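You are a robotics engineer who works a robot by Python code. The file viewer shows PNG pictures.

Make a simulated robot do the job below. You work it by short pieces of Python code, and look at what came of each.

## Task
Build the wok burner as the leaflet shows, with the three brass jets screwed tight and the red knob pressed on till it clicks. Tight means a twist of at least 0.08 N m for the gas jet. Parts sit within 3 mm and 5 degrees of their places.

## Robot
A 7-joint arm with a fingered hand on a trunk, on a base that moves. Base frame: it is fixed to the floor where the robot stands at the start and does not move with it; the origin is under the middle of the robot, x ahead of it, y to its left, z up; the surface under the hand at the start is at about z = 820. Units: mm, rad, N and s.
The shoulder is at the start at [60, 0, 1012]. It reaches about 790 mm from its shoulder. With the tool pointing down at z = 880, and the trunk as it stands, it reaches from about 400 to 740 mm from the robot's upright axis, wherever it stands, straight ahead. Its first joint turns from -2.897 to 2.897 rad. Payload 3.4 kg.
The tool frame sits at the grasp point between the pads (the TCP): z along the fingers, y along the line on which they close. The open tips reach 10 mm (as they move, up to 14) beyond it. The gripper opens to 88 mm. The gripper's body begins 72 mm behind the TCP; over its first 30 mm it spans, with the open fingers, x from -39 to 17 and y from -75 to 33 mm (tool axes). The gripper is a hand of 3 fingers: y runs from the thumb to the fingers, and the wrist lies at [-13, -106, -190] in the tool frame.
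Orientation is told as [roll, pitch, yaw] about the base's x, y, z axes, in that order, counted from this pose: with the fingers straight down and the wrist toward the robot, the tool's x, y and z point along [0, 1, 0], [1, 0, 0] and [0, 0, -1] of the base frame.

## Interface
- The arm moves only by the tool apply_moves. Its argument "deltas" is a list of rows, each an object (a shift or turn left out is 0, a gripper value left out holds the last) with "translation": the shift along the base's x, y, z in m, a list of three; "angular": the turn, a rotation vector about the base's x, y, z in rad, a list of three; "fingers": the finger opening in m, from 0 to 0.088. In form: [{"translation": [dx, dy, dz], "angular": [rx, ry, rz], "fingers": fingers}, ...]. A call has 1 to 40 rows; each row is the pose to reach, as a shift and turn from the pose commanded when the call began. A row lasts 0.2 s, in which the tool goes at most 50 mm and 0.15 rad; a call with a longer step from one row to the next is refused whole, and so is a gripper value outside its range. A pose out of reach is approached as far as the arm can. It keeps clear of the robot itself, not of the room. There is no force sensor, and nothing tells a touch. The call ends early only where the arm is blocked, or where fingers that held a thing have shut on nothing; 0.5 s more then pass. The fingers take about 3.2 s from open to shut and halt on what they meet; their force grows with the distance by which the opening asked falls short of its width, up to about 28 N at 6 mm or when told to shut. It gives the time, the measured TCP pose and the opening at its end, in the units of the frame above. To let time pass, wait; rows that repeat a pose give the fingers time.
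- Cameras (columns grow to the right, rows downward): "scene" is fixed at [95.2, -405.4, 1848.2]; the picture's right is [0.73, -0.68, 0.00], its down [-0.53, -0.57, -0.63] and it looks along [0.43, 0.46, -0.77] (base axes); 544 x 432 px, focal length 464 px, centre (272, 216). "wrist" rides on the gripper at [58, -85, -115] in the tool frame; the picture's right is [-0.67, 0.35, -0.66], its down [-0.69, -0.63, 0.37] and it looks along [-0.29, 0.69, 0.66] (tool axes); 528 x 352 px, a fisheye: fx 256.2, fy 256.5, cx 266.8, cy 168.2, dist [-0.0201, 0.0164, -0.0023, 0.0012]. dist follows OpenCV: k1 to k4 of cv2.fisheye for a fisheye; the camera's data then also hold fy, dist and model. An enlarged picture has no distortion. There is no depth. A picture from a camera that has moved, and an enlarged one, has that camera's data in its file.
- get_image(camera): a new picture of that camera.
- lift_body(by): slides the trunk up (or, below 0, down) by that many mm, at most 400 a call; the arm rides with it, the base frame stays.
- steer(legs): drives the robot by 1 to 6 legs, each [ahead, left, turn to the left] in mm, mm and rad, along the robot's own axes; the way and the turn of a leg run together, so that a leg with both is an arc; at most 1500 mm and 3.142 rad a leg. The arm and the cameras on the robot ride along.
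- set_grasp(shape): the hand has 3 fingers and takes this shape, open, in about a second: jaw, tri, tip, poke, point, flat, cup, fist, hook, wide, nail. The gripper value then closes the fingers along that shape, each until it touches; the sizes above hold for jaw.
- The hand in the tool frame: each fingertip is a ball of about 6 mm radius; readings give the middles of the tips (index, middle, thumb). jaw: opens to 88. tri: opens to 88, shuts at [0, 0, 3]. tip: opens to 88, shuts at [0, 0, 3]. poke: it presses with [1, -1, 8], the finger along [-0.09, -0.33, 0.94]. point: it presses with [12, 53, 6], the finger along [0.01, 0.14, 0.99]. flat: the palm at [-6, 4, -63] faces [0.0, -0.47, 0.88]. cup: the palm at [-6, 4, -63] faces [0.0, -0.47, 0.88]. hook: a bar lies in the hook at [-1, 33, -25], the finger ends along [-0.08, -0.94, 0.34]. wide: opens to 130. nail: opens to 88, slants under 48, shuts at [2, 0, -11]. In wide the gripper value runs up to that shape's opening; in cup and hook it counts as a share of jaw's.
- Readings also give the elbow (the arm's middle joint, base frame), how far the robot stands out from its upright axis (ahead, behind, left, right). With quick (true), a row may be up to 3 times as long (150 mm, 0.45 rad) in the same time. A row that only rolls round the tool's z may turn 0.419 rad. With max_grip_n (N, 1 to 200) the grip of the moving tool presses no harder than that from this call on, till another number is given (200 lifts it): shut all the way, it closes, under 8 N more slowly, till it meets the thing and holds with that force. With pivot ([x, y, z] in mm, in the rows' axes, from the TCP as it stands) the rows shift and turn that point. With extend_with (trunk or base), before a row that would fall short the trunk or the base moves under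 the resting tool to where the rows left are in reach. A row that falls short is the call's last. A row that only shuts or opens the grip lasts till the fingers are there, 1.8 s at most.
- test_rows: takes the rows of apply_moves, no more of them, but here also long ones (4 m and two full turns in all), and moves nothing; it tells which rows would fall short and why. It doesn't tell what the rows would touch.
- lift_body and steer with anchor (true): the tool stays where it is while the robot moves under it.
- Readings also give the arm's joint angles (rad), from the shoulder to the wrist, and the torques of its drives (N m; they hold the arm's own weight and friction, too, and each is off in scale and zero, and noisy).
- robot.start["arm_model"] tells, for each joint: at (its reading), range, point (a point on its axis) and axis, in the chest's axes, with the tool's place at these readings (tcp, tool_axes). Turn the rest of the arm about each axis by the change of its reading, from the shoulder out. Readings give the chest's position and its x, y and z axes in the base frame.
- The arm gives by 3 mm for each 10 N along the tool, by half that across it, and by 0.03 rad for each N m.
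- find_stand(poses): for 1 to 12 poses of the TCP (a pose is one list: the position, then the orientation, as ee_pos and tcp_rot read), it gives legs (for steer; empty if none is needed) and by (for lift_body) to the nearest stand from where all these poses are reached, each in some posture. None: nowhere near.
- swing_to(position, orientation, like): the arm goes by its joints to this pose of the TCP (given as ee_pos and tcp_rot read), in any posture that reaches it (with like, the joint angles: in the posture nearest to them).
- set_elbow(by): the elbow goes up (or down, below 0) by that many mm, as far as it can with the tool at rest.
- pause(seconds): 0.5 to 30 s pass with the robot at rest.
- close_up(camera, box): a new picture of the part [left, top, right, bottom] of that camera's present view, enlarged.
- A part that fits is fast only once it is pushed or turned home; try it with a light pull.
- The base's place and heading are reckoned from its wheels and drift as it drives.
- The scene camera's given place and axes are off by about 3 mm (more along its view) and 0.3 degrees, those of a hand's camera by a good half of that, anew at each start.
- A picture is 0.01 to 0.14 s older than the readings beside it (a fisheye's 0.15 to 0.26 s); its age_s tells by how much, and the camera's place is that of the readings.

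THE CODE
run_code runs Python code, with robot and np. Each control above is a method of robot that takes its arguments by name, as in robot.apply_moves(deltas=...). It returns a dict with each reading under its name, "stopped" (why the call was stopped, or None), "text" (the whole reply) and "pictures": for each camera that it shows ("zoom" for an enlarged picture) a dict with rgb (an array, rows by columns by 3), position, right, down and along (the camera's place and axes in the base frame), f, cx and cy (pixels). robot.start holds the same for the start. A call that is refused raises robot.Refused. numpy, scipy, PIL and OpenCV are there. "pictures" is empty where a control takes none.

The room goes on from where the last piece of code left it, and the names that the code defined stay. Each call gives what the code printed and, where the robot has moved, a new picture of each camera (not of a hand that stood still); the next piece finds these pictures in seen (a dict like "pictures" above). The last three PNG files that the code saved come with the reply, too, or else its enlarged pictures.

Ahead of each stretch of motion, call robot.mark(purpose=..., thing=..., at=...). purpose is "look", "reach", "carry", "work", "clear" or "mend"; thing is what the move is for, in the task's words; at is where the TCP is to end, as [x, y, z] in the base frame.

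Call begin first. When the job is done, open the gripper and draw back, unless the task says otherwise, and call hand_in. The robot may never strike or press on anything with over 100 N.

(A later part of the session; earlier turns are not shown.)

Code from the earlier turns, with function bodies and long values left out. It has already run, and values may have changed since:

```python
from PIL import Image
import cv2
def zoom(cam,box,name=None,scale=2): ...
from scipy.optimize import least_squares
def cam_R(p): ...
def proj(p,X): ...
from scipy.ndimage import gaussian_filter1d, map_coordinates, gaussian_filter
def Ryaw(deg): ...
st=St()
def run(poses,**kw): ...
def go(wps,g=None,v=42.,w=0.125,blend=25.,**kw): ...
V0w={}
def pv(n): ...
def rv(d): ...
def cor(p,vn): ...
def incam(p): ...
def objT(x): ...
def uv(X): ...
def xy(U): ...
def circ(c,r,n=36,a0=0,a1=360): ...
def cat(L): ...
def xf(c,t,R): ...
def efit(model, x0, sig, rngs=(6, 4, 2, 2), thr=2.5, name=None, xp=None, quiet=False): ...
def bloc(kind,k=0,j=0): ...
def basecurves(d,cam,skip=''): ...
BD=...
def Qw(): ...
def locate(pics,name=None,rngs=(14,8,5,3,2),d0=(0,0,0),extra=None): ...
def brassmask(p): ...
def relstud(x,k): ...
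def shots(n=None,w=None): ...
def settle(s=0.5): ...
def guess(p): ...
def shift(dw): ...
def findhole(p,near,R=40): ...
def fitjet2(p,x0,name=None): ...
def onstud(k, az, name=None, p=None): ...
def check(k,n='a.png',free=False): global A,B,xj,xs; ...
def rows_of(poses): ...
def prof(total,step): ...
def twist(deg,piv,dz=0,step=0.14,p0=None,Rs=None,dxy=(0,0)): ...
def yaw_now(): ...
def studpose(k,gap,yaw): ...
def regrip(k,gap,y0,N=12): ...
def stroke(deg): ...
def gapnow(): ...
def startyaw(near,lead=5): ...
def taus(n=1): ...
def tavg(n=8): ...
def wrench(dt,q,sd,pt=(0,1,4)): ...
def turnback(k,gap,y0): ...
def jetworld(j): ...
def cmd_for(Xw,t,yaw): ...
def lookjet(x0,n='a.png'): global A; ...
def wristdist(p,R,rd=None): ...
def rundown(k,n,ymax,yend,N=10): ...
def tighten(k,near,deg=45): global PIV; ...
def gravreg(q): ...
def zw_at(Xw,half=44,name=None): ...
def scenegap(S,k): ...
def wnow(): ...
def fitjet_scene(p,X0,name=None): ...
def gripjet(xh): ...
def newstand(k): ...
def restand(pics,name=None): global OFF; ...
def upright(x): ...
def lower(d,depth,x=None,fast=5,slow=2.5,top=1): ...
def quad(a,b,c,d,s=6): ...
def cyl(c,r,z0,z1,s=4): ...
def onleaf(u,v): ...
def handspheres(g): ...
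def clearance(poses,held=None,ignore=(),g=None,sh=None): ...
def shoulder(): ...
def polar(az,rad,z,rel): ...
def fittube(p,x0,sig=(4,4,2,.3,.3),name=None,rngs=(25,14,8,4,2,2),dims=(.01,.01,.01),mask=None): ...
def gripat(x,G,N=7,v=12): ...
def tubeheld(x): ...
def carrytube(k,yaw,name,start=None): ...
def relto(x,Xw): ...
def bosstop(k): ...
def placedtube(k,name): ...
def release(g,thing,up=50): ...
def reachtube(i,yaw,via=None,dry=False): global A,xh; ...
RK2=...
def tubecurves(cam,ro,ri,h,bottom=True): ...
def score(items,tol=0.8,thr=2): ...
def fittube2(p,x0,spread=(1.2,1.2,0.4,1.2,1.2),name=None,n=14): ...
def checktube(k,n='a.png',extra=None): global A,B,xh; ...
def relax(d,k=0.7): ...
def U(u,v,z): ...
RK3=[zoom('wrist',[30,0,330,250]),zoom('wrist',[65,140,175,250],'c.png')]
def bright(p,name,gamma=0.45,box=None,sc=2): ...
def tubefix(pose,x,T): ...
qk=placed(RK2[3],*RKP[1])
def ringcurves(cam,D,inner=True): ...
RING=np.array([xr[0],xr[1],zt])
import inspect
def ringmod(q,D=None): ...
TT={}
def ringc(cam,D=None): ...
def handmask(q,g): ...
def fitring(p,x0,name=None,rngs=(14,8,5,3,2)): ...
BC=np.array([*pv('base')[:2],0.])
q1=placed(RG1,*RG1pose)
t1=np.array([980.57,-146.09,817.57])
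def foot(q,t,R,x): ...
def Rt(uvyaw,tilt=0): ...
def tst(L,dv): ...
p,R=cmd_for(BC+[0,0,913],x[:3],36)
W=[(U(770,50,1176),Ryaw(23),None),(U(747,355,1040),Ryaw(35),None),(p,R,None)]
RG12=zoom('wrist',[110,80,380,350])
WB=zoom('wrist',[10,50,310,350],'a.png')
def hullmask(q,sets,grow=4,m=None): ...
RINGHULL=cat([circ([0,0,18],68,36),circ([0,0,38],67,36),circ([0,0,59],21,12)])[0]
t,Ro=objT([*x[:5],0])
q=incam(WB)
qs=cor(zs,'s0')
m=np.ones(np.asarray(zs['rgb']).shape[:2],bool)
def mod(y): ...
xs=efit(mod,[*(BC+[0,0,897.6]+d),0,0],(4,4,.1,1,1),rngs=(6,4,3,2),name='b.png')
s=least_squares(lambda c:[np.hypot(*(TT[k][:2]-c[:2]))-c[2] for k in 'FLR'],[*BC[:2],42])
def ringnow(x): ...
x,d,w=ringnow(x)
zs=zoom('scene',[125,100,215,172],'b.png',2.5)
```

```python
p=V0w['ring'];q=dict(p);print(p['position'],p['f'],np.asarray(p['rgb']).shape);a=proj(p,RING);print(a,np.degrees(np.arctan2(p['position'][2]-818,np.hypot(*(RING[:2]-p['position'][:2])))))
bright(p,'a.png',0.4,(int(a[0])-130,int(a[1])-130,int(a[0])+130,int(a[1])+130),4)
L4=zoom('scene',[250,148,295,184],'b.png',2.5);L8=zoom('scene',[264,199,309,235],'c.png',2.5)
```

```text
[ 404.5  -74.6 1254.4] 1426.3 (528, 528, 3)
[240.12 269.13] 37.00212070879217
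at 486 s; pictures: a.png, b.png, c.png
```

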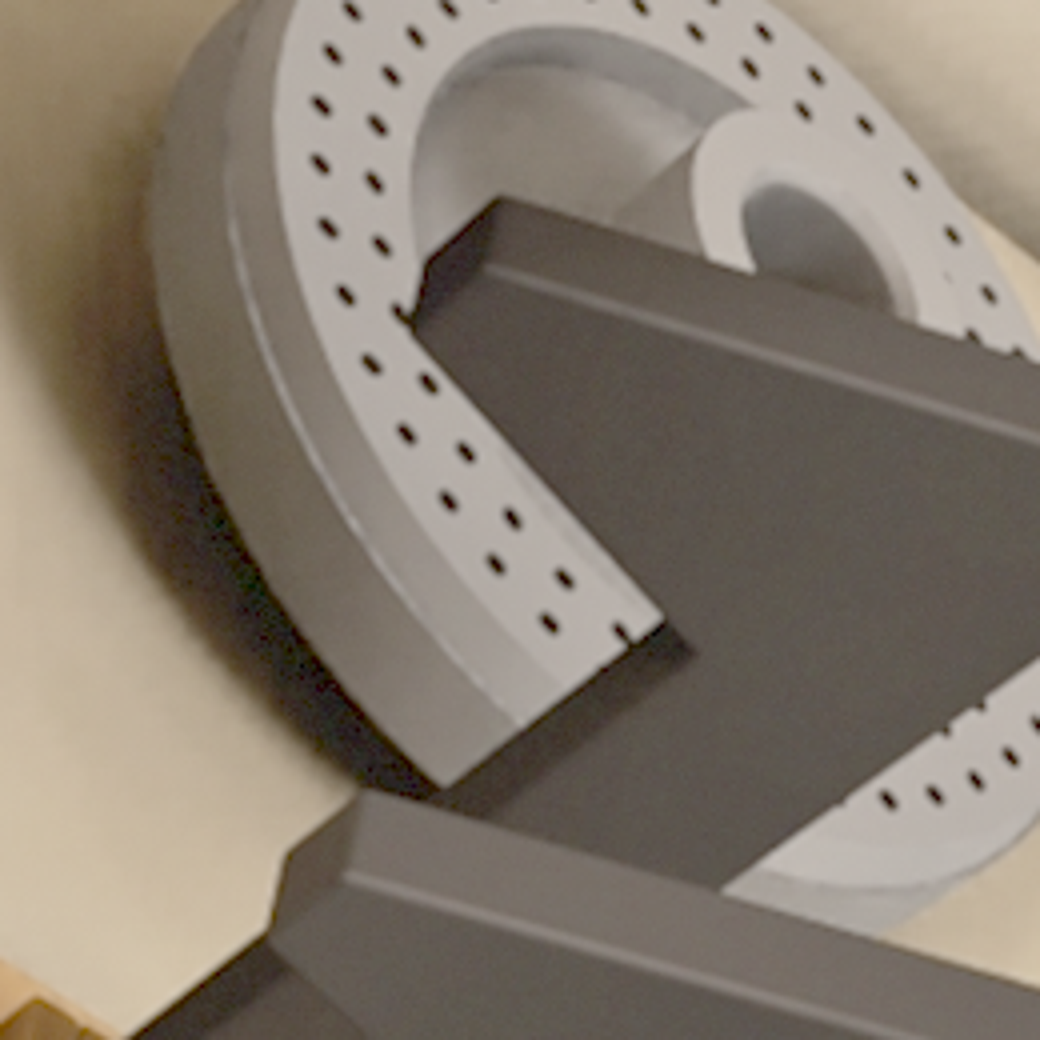

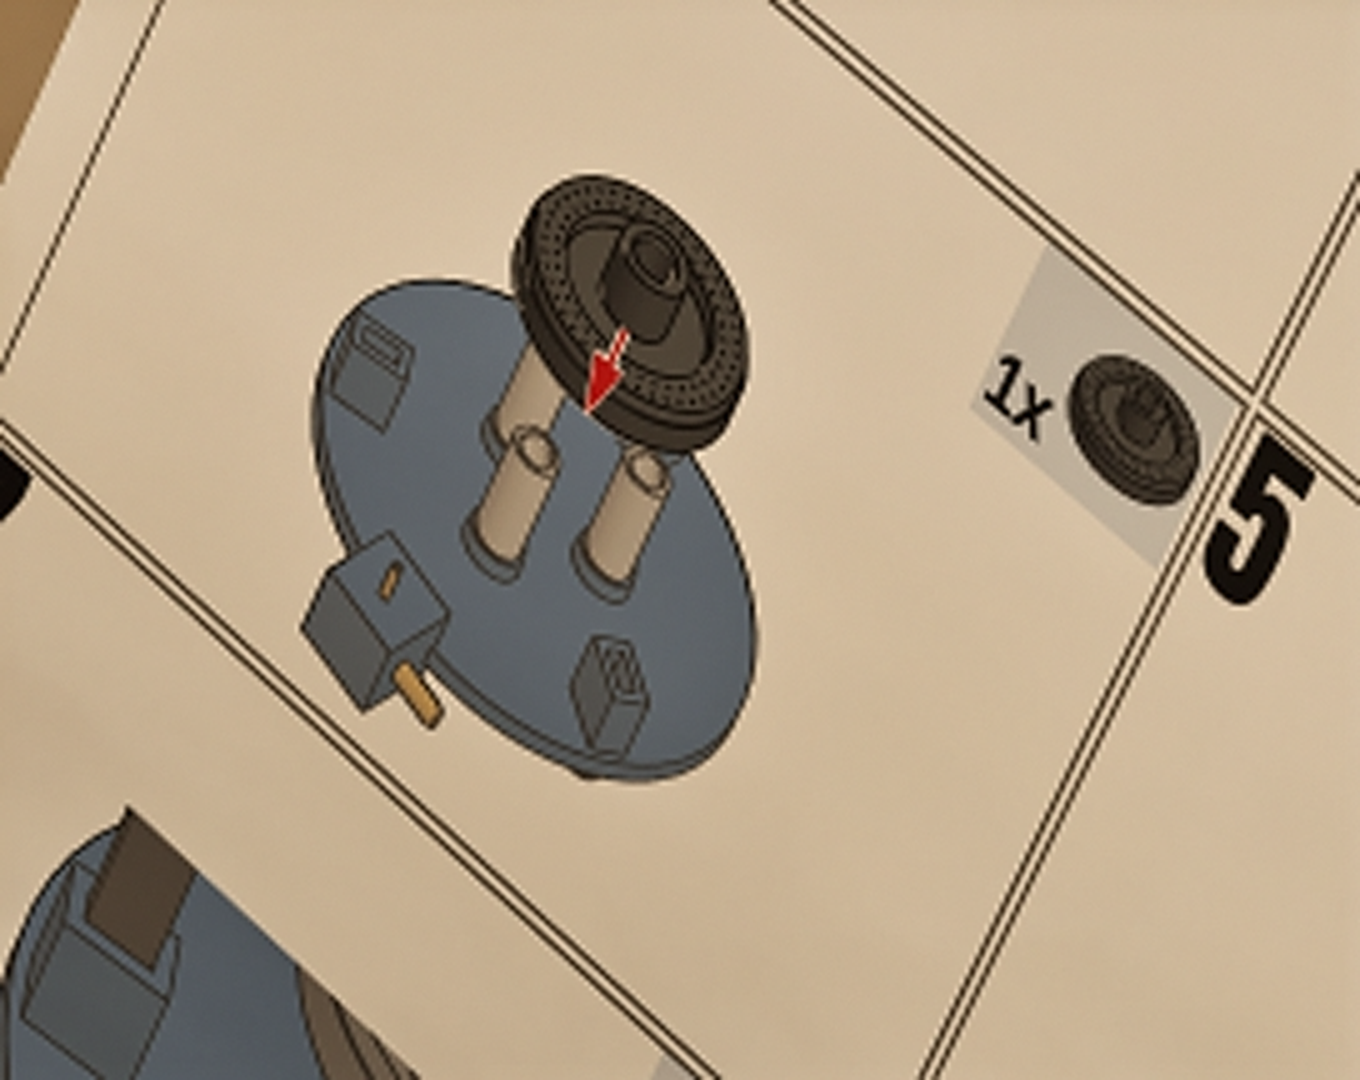

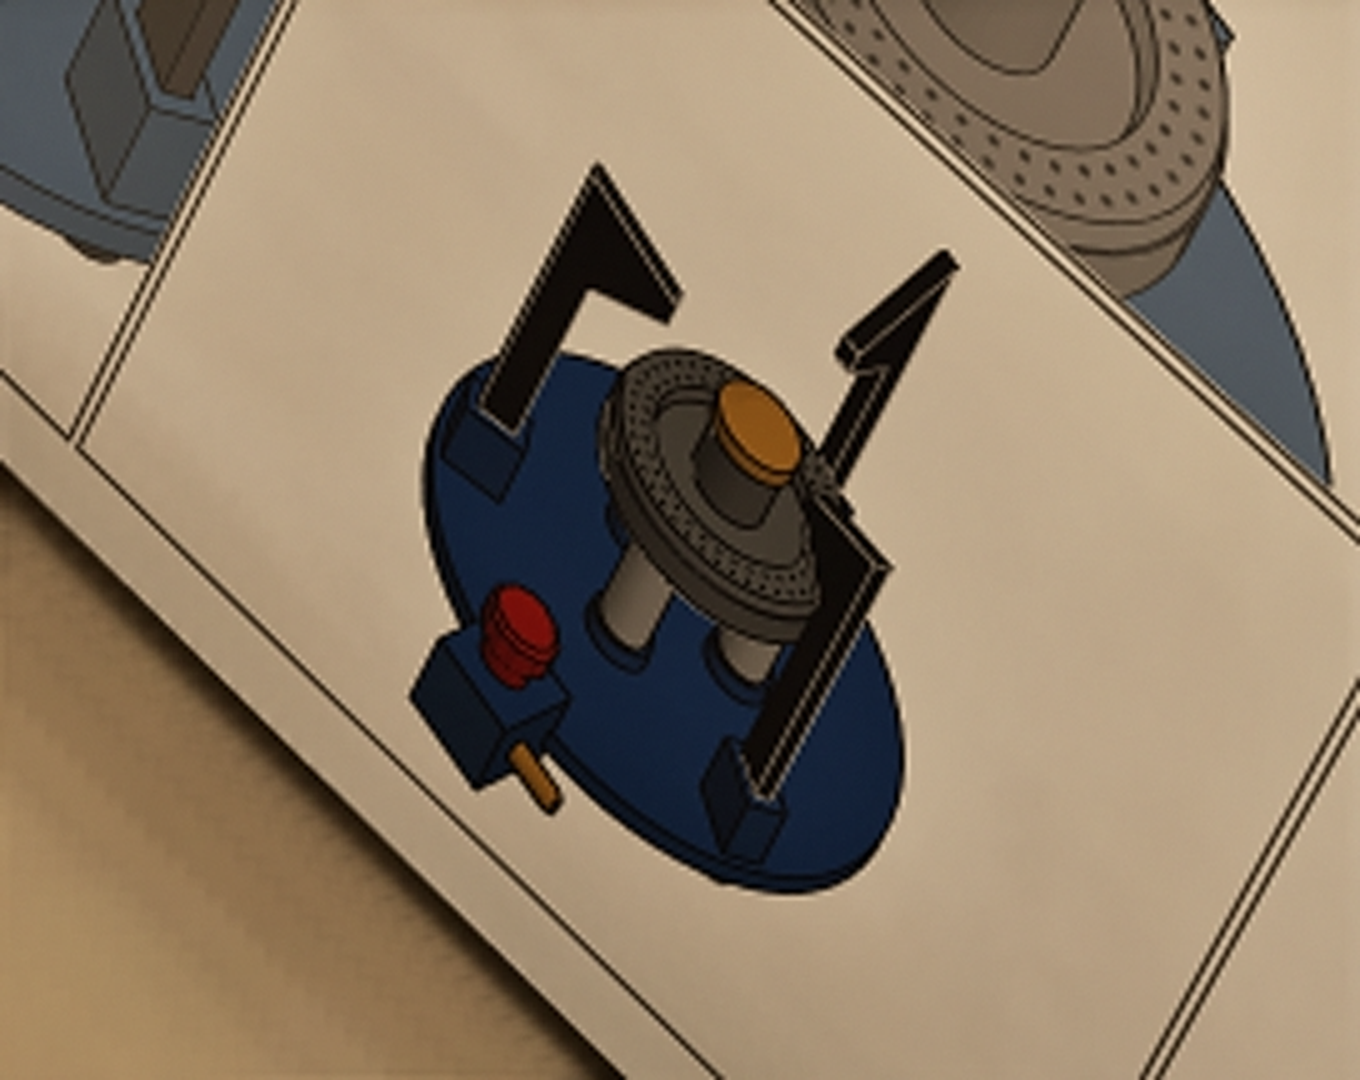

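```python
LA,LB,LC=xy([878,83,1084]),xy([714,-307,1084]),xy([741,142,818]);ex=(LB-LA)/np.linalg.norm(LB-LA);ey=LC-LA;ey-=ex*(ey@ex);ey/=np.linalg.norm(ey)
def rect(q,x0,y0,w,h,s=8):
    X,Y=np.meshgrid(x0+np.arange(int(w*s))/s,y0+np.arange(int(h*s))/s);a=proj(q,LA+X[...,None]*ex+Y[...,None]*ey).astype(np.float32)-.5
    return cv2.remap(np.asarray(q['rgb']).astype(np.uint8),a[...,0],a[...,1],cv2.INTER_CUBIC)
ims=[rect(cor(V0w[k],'w0'),0,0,425,305,1.5) for k in('lf1','lf2','lf3')]+[rect(cor(L8,'s0'),0,0,425,305,1.5)|rect(cor(L4,'s0'),0,0,425,305,1.5)]
Image.fromarray(np.vstack([np.hstack(ims[:2]),np.hstack(ims[2:])])).save('a.png');print([V0w[k]['f'] for k in('lf1','lf2','lf3')],BD)
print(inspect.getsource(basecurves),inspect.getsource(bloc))
```

```text
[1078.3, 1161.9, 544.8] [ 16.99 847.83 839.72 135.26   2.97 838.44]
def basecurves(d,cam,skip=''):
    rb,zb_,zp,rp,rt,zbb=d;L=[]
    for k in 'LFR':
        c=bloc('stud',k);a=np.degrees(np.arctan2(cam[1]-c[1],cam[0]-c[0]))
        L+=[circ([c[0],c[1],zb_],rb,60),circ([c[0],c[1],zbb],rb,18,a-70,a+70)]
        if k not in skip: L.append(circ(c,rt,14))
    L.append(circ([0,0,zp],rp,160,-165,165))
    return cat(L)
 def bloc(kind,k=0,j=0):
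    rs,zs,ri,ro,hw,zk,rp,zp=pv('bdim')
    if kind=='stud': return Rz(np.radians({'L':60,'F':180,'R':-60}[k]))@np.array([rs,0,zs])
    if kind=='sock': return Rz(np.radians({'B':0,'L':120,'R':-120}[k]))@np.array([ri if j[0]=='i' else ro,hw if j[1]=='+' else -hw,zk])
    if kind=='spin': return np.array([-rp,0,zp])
at 486 s; pictures: a.png
```

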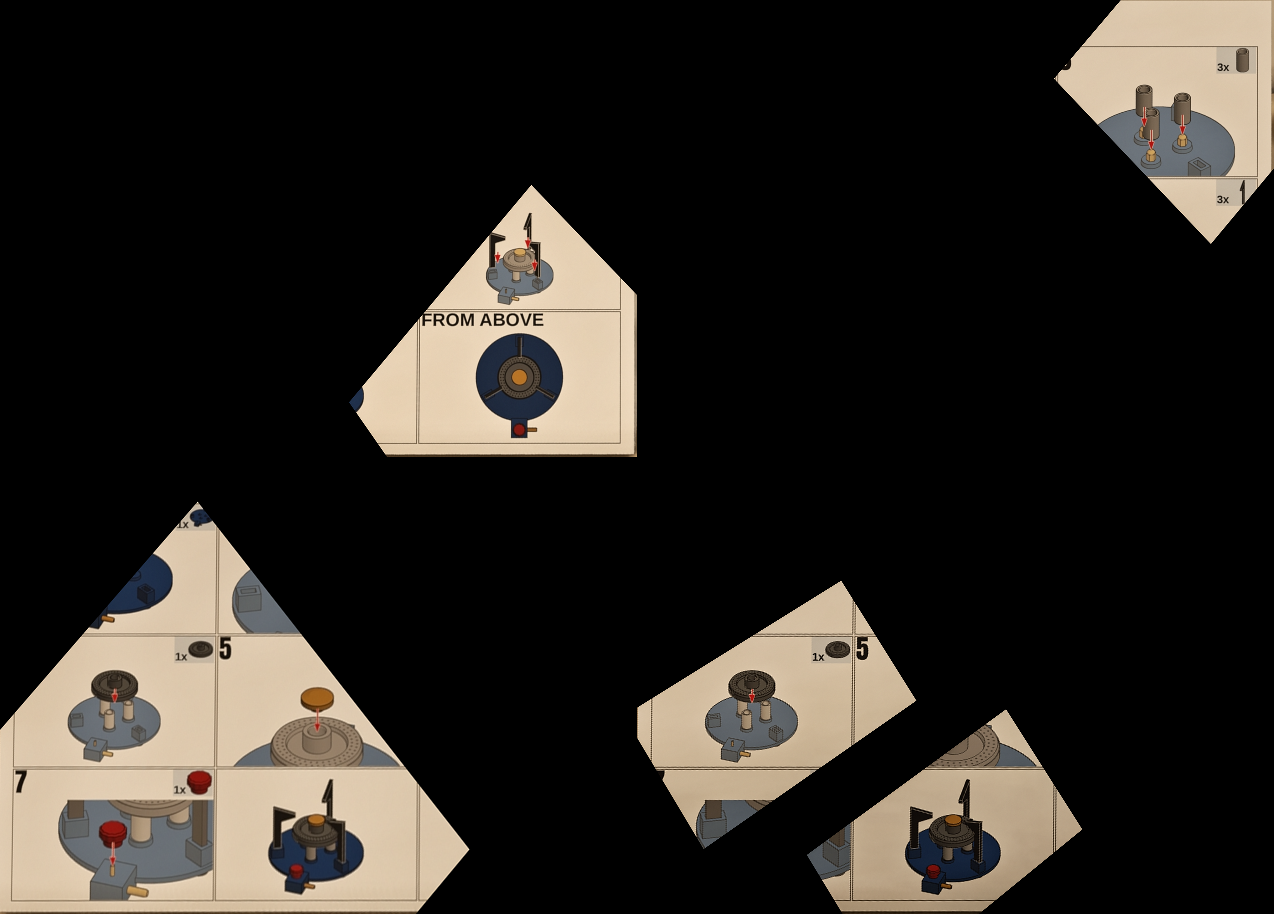

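```python
L7=zoom('scene',[238,170,288,210])
I4=rect(cor(L4,'s0'),36,132,80,80,13);I8=rect(cor(L8,'s0'),170,212,85,85,12);I7=rect(cor(L7,'s0'),35,205,110,92,12)
g=lambda I:(255*(I/255.)**.6).astype(np.uint8)
for I,n in((I4,'a.png'),(I8,'b.png'),(I7,'c.png')): Image.fromarray(g(I)).save(n)
```

```text
at 486 s; pictures: a.png, b.png, c.png
```

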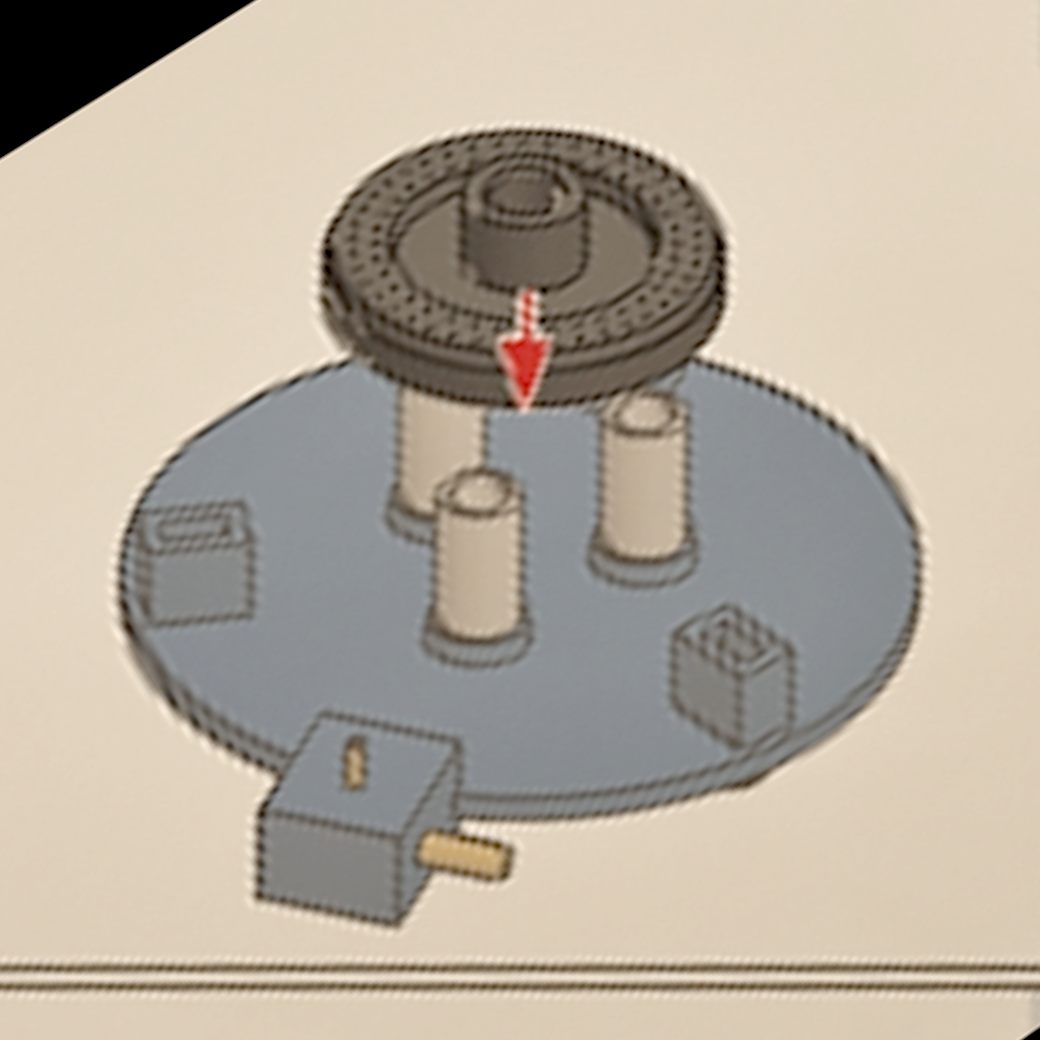

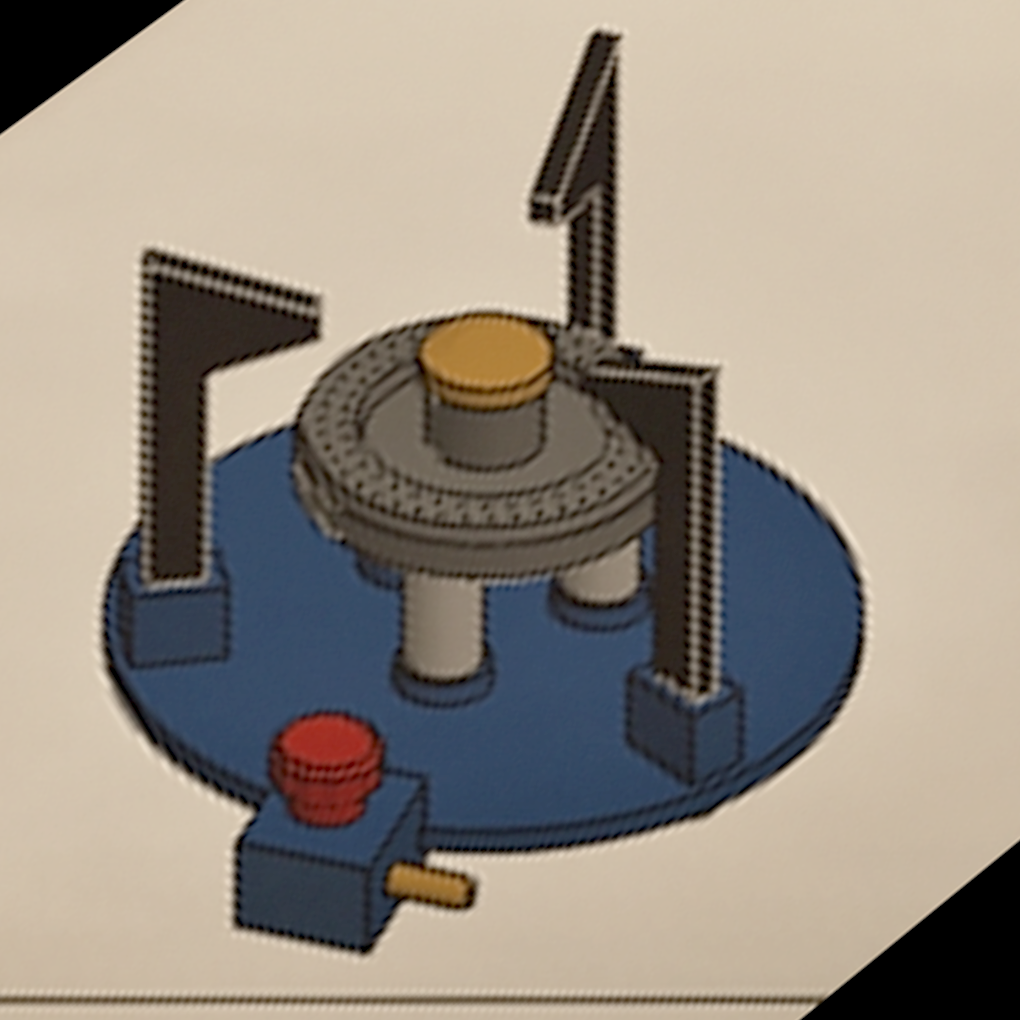

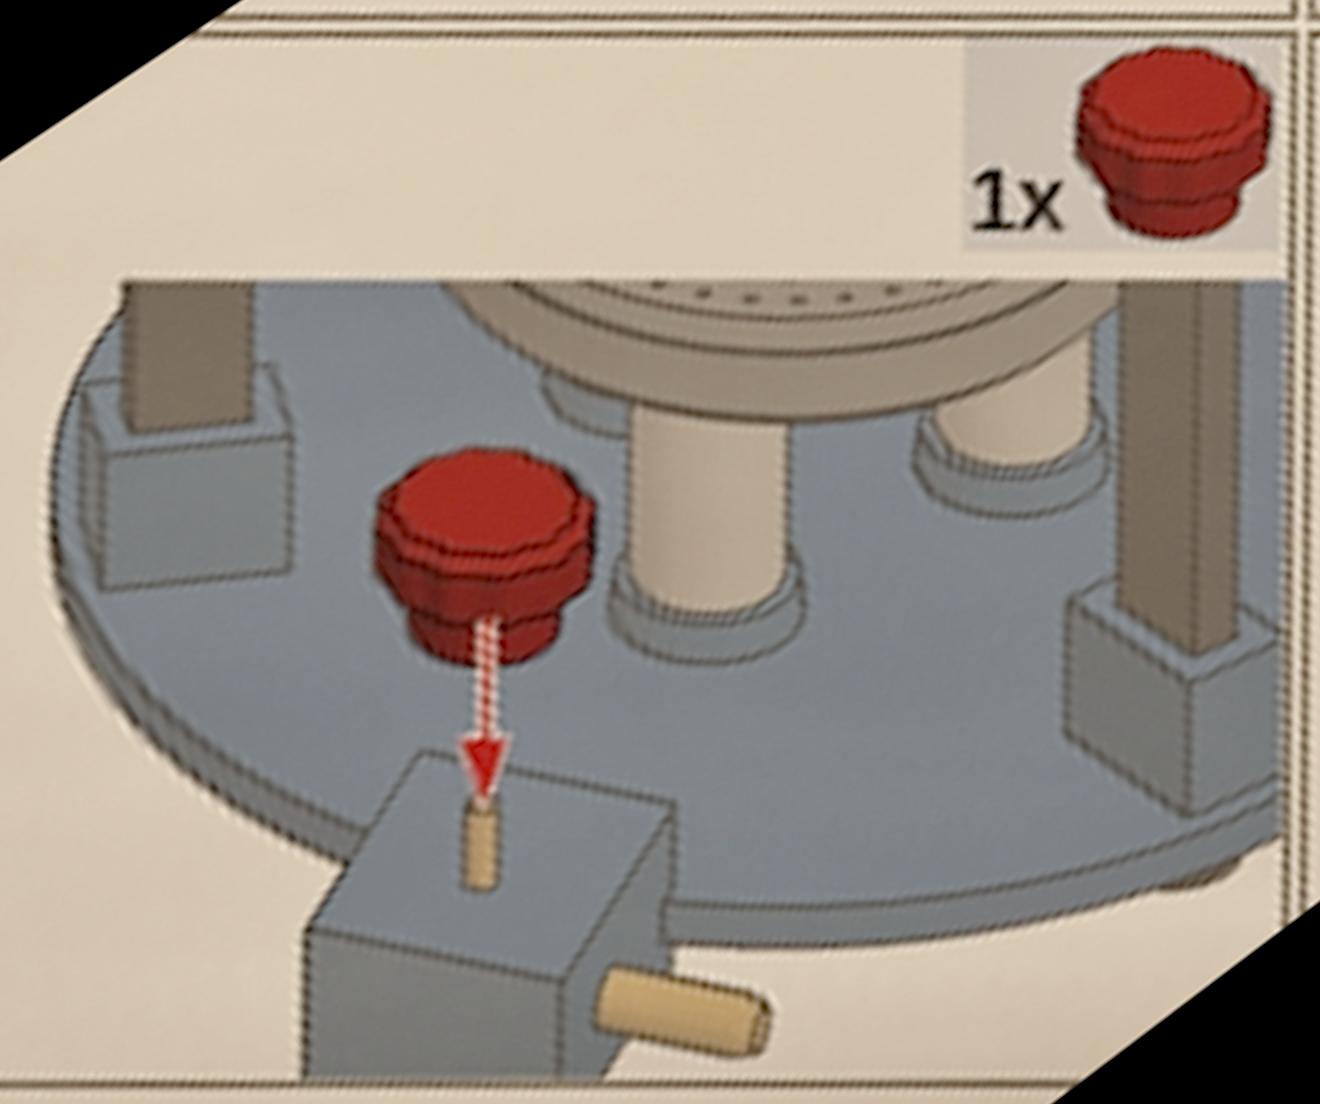

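```python
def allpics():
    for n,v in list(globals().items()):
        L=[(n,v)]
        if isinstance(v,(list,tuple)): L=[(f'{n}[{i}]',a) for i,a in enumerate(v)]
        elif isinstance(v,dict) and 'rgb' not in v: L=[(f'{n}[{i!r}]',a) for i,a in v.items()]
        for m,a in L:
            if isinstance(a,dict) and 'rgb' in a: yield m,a
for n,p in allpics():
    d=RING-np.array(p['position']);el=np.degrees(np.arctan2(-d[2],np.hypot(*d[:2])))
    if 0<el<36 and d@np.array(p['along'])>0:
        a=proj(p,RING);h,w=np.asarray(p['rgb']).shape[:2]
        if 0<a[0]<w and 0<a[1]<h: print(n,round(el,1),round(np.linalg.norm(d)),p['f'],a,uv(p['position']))
```

```text
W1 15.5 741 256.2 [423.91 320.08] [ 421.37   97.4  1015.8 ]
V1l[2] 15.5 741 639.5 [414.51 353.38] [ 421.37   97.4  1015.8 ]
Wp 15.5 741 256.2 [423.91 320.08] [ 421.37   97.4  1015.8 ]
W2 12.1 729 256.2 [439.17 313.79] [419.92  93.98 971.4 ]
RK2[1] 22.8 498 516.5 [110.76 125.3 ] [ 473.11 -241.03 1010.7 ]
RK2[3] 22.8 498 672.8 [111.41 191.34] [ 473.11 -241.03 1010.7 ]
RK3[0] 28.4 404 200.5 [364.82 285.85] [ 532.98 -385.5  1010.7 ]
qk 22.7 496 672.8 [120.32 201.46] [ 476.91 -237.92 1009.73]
at 486 s; pictures: none, as the robot has not moved
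```

```python
def enh(p,box,name,gain=6,sc=6,sig=0.8,pts=None):
    im=np.asarray(p['rgb'],float)[box[1]:box[3],box[0]:box[2]];im=gaussian_filter(im,(sig,sig,0));im=255*np.log1p(im*gain/25)/np.log1p(255*gain/25*.5)
    im=cv2.resize(im.clip(0,255).astype(np.uint8),None,fx=sc,fy=sc,interpolation=cv2.INTER_CUBIC)
    if pts is not None:
        for a in (pts-np.array(box[:2]))*sc: cv2.circle(im,(int(a[0]),int(a[1])),1,(0,255,0),-1)
    Image.fromarray(im).save(name)
enh(qk,(20,80,240,310),'a.png',sc=5,pts=proj(qk,circ(RING,42,24)[0]));enh(RK2[1],(20,20,210,220),'b.png',sc=5);enh(RK3[0],(310,230,420,340),'c.png',sc=8,sig=.5)
```

```text
at 486 s; pictures: a.png, b.png, c.png
```

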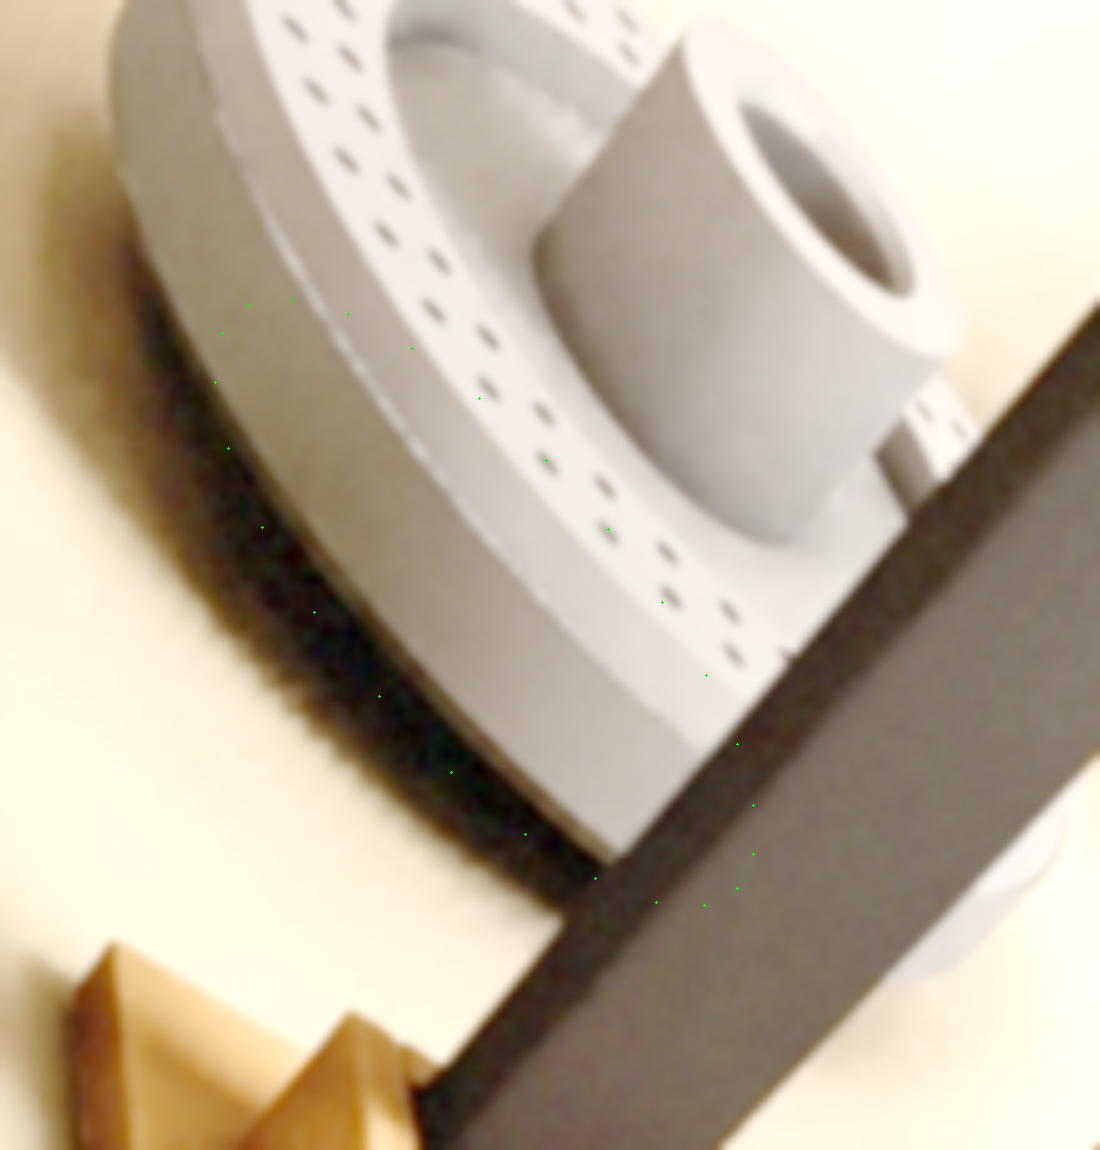

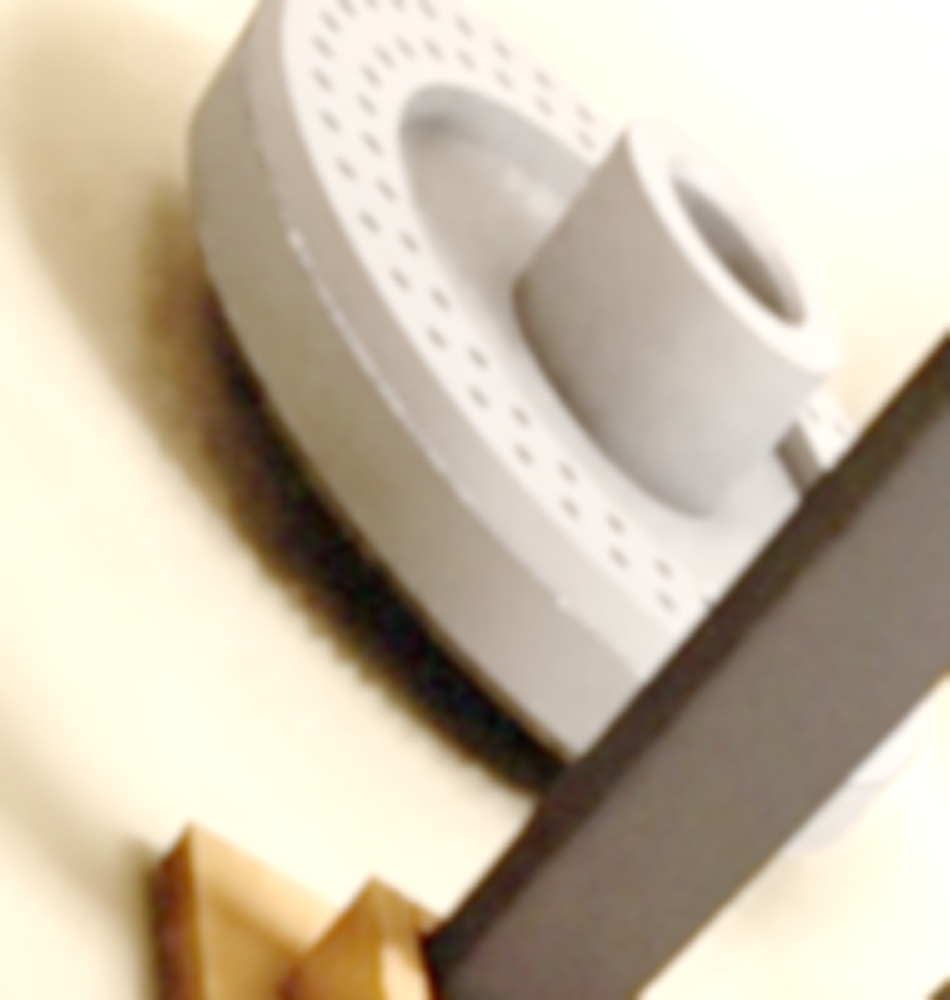

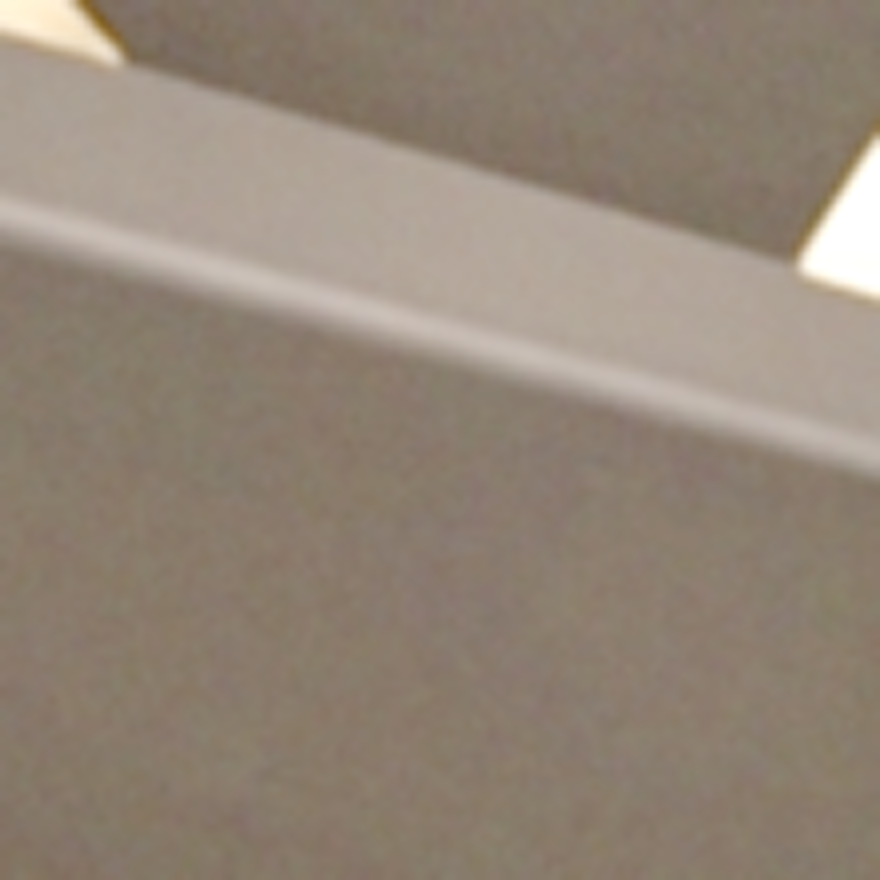

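```python
A=np.asarray(RK2[3]['rgb'],float);h,w=A.shape[:2];X,Y=np.meshgrid(np.arange(w)+.5,np.arange(h)+.5)
D=np.stack([(X-RK2[3]['cx'])/RK2[3]['f'],(Y-RK2[3]['cy'])/RK2[3]['f'],X*0+1],-1)@cam_R(RK2[3]).T
a=(proj(RK2[1],np.array(RK2[1]['position'])+500*D)-.5).astype(np.float32);B=cv2.remap(np.asarray(RK2[1]['rgb'],np.float32),a[...,0],a[...,1],cv2.INTER_LINEAR)
M=((A+B)/2)[100:290,25:160];out=[]
for s,top in((1.0,14),(1.8,6)):
    G_=gaussian_filter(M.mean(2),s);out.append(cv2.applyColorMap(cv2.resize((G_/top*255).clip(0,255).astype(np.uint8),None,fx=5,fy=5,interpolation=cv2.INTER_CUBIC),cv2.COLORMAP_TURBO)[...,::-1])
Image.fromarray(np.hstack(out)).save('a.png');print(G_.min())
```

```text
0.9420495255555139
at 486 s; pictures: a.png
```

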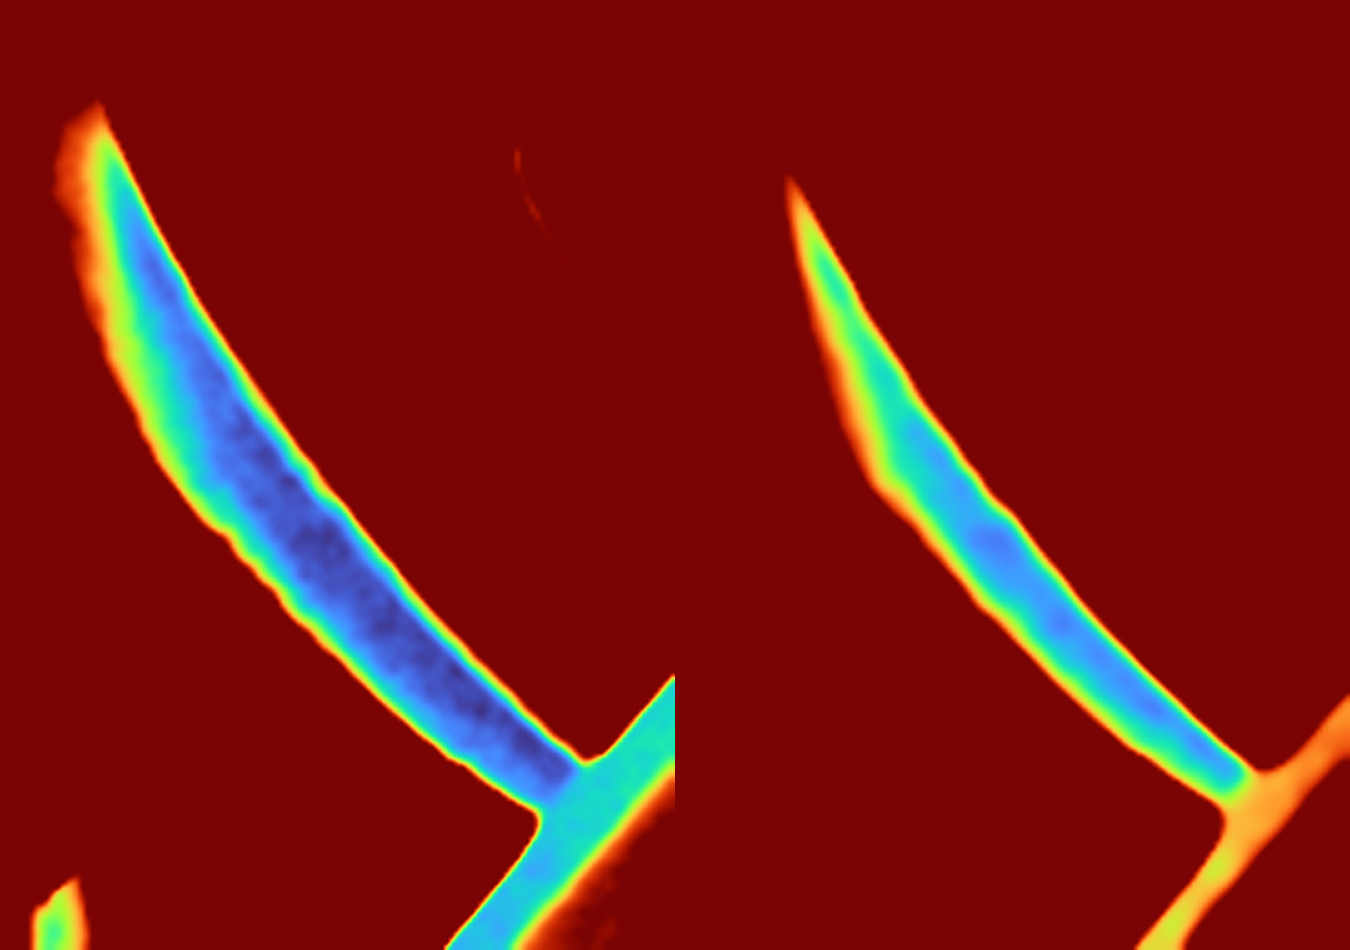

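```python
def rowspec(q,t,R,rr,z=38.16,mask=None):
    a=np.radians(np.arange(0,360,.25));im=np.asarray(q['rgb'],float).mean(2)
    def s(r):
        p=proj(q,t+np.c_[r*np.cos(a),r*np.sin(a),z+0*a]@R.T);v=map_coordinates(im,[p[:,1]-.5,p[:,0]-.5],order=1,mode='nearest')
        ok=np.ones(len(a),bool) if mask is None else mask[p[:,1].astype(int).clip(0,im.shape[0]-1),p[:,0].astype(int).clip(0,im.shape[1]-1)]
        return v,ok
    v,ok=s(rr);v=(gaussian_filter1d(v,30,mode='wrap')-v)/gaussian_filter1d(v,30,mode='wrap')*ok;return np.fft.rfft(v)/len(v)
for rr in np.arange(49,63,1.):
    F=rowspec(q1,t1,np.eye(3),rr);n=20+np.abs(F[20:60]).argmax();print(rr,n,round(abs(F[n]),3),round(np.degrees(-np.angle(F[n]))/n%(360/n),2))
L5=zoom('scene',[274,178,319,214]);I5=rect(cor(L5,'s0'),170,148,85,62,15);Image.fromarray(g(I5)).save('a.png')
```

```text
49.0 36 0.001 6.73
50.0 36 0.177 2.15
51.0 36 0.359 2.15
52.0 36 0.272 2.14
53.0 36 0.024 2.13
54.0 35 0.001 7.63
55.0 21 0.001 3.42
56.0 30 0.001 9.69
57.0 42 0.022 3.57
58.0 42 0.265 3.57
59.0 42 0.357 3.57
60.0 42 0.175 3.57
61.0 43 0.004 3.39
62.0 42 0.001 7.25
at 486 s; pictures: a.png
```

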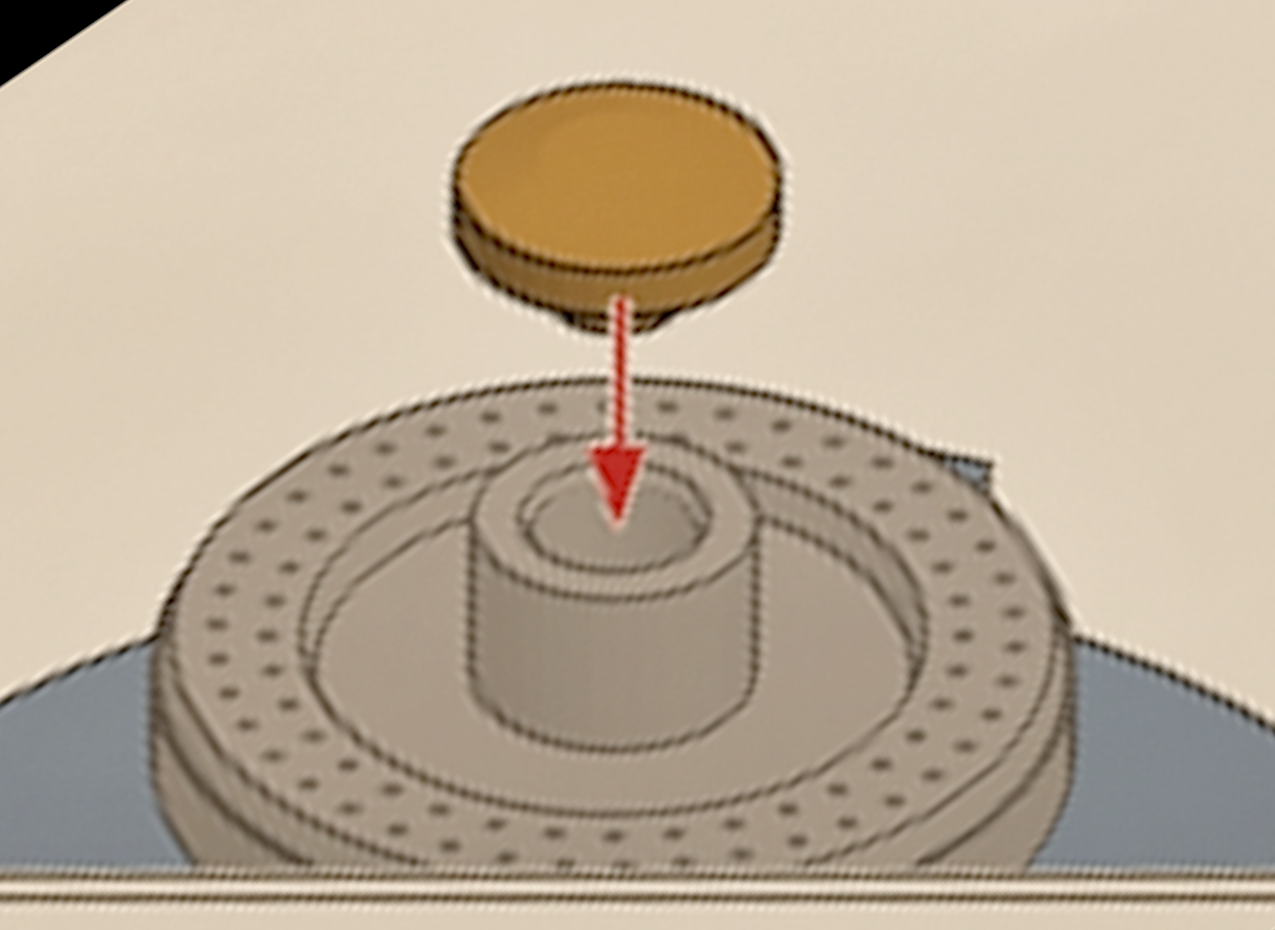

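```python
from scipy.optimize import minimize
im5=I5.astype(float).mean(2);hp=(gaussian_filter(im5,12)-gaussian_filter(im5,3))
def holes5(y):
    out=[]
    for rr,n,ph in((51.1,36,y[6]),(58.9,42,y[7])):
        a=np.radians(ph+np.arange(n)*360/n-200);X,Y=rr*np.sin(a),rr*np.cos(a);out.append(np.c_[y[0]+y[2]*X+y[4]*Y,y[1]+y[3]*Y+y[5]*X])
    return np.vstack(out)
def c5(y):
    P=holes5(y);return -(map_coordinates(hp,[P[:,1],P[:,0]],order=1)*(P[:,1]<858)).sum()
best=min(([614,628,6.79,3.86,-.02,0,a,b] for a in np.arange(0,10,.5) for b in np.arange(0,8.5,.5)),key=c5)
y=minimize(c5,best,method='Powell').x;print(y)
def coinc(p36,p42): return ((42*p42-36*p36)/6)%60
print('leaflet',y[6]%10,y[7]%(360/42),coinc(y[6],y[7]))
def ringphase(p,x,tR):
    q=incam(p);t,Ro=objT([*x[:5],0]);m=handmask(q,30);yaw=np.degrees(np.arctan2(*(tR@Ro[:,0])[1::-1]))-pv('base')[2]
    ph=[np.degrees(-np.angle(rowspec(q,t,Ro,rr,mask=m)[n]))/n for rr,n in((51.1,36),(58.9,42))]
    print('in hand',np.round(ph,2),'on base',round((ph[0]+yaw)%10,2),round((ph[1]+yaw)%(360/42),2),'coincide',round(coinc(ph[0]+yaw,ph[1]+yaw),1));return ph[0]+yaw,ph[1]+yaw
RG13=zoom('wrist',[110,80,380,350]);x=fitring(RG13,x,rngs=(4,2,2));ph=ringphase(RG13,x,st.tR);ringphase(RG12,[-2.18,-1.01,45.73,0.91,0.07],st.tR)
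im=g(I5).copy()
for a in holes5(y): cv2.circle(im,(int(a[0]),int(a[1])),2,(0,255,0),-1)
Image.fromarray(im).save('a.png');print(uv(st.last['elbow']))
```

```text
[615.3  635.57   6.79   3.92   0.02  -0.03   9.57   3.94]
leaflet 9.567991847812703 3.9400358920800964 30.172300157684457
fit [-2.69 -1.16 45.03  0.25  0.39] +- [0.06 0.05 0.06 0.08 0.07] n 251 med px 0.13
in hand [3.88 3.92] on base 1.96 4.86 coincide 22.2
in hand [3.8  3.83] on base 1.88 4.77 coincide 22.1
[ 458.04  160.13 1324.2 ]
at 486 s; pictures: a.png
```

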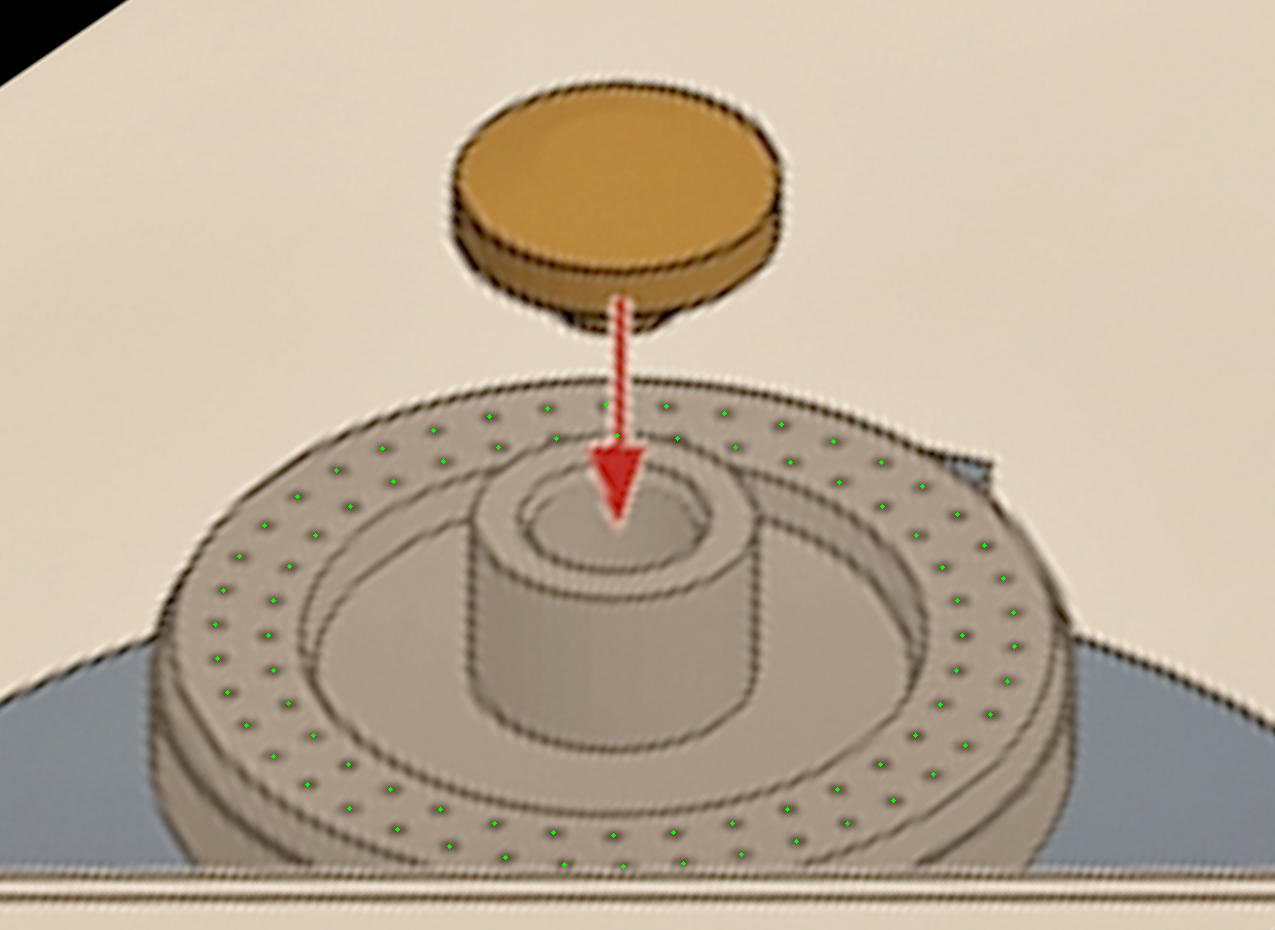

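```python
robot.mark(purpose='work',thing='burner ring',at=(st.p-[0,0,13]).tolist())
piv=[x[0],x[1],0];p0=st.p+[0,0,5.5]
ps=[(st.p+[0,0,3],st.R,None),(p0,st.R,None)]+twist(8.0,piv,dz=-1,step=.07,p0=p0,dxy=(0,.6));pe,Re,_=ps[-1]
ps+=[(pe-[0,0,2*i],Re,None) for i in(1,2,3)]
run(ps);x,d,w=ringnow(x);RG14=zoom('wrist',[110,80,380,350]);ringphase(RG14,x,st.tR);zs=zoom('scene',[125,100,215,172],'b.png',2.5)
```

```text
t 487.7 stop None pos [592.4, 584.8, 938.1] err [-0.11 -0.77 -0.65] rpy [ 0.    0.23 44.  ] rerr [-0.16  0.16  0.  ] g 26.9
   q [-0.81, 0.504, -0.072, 1.841, -0.695, 0.227, 0.941] tau [-0.32, -17.11, -1.59, -8.4, -0.28, -1.0, 0.22] tips [[2.6, 22.2, 4.3], [-9.6, 21.9, 3.3], [-1.6, -24.9, 3.3]]
fit [-1.8  -1.18 45.74  1.16  0.2 ] +- [0.06 0.06 0.07 0.08 0.07] n 249 med px 0.13
fit [0.16 0.31 0.28 0.04 0.03 0.04] +- [0.19 0.23 0.17 0.09 0.09 0.27] n 122 med px 0.09
true tool [588.01 591.41 936.76] minus cmd [ 0.3  -0.51 -1.99] rot [-0.14  0.18  0.05]
foot minus target [-0.25  0.58 -6.58] tilt [ 1.14 -0.55]
wrench by hand [-1.015, -0.887, 12.371, 0.055, -0.021, -0.0] +- [0.531, 0.471, 0.506, 0.081, 0.096, 0.061] res [-0.1  -0.07 -0.17  0.13 -0.02 -0.03  0.01]
in hand [3.4  3.44] on base 9.68 4.0 coincide 29.9
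at 488 s; pictures: scene, wrist, a.png, b.png
```

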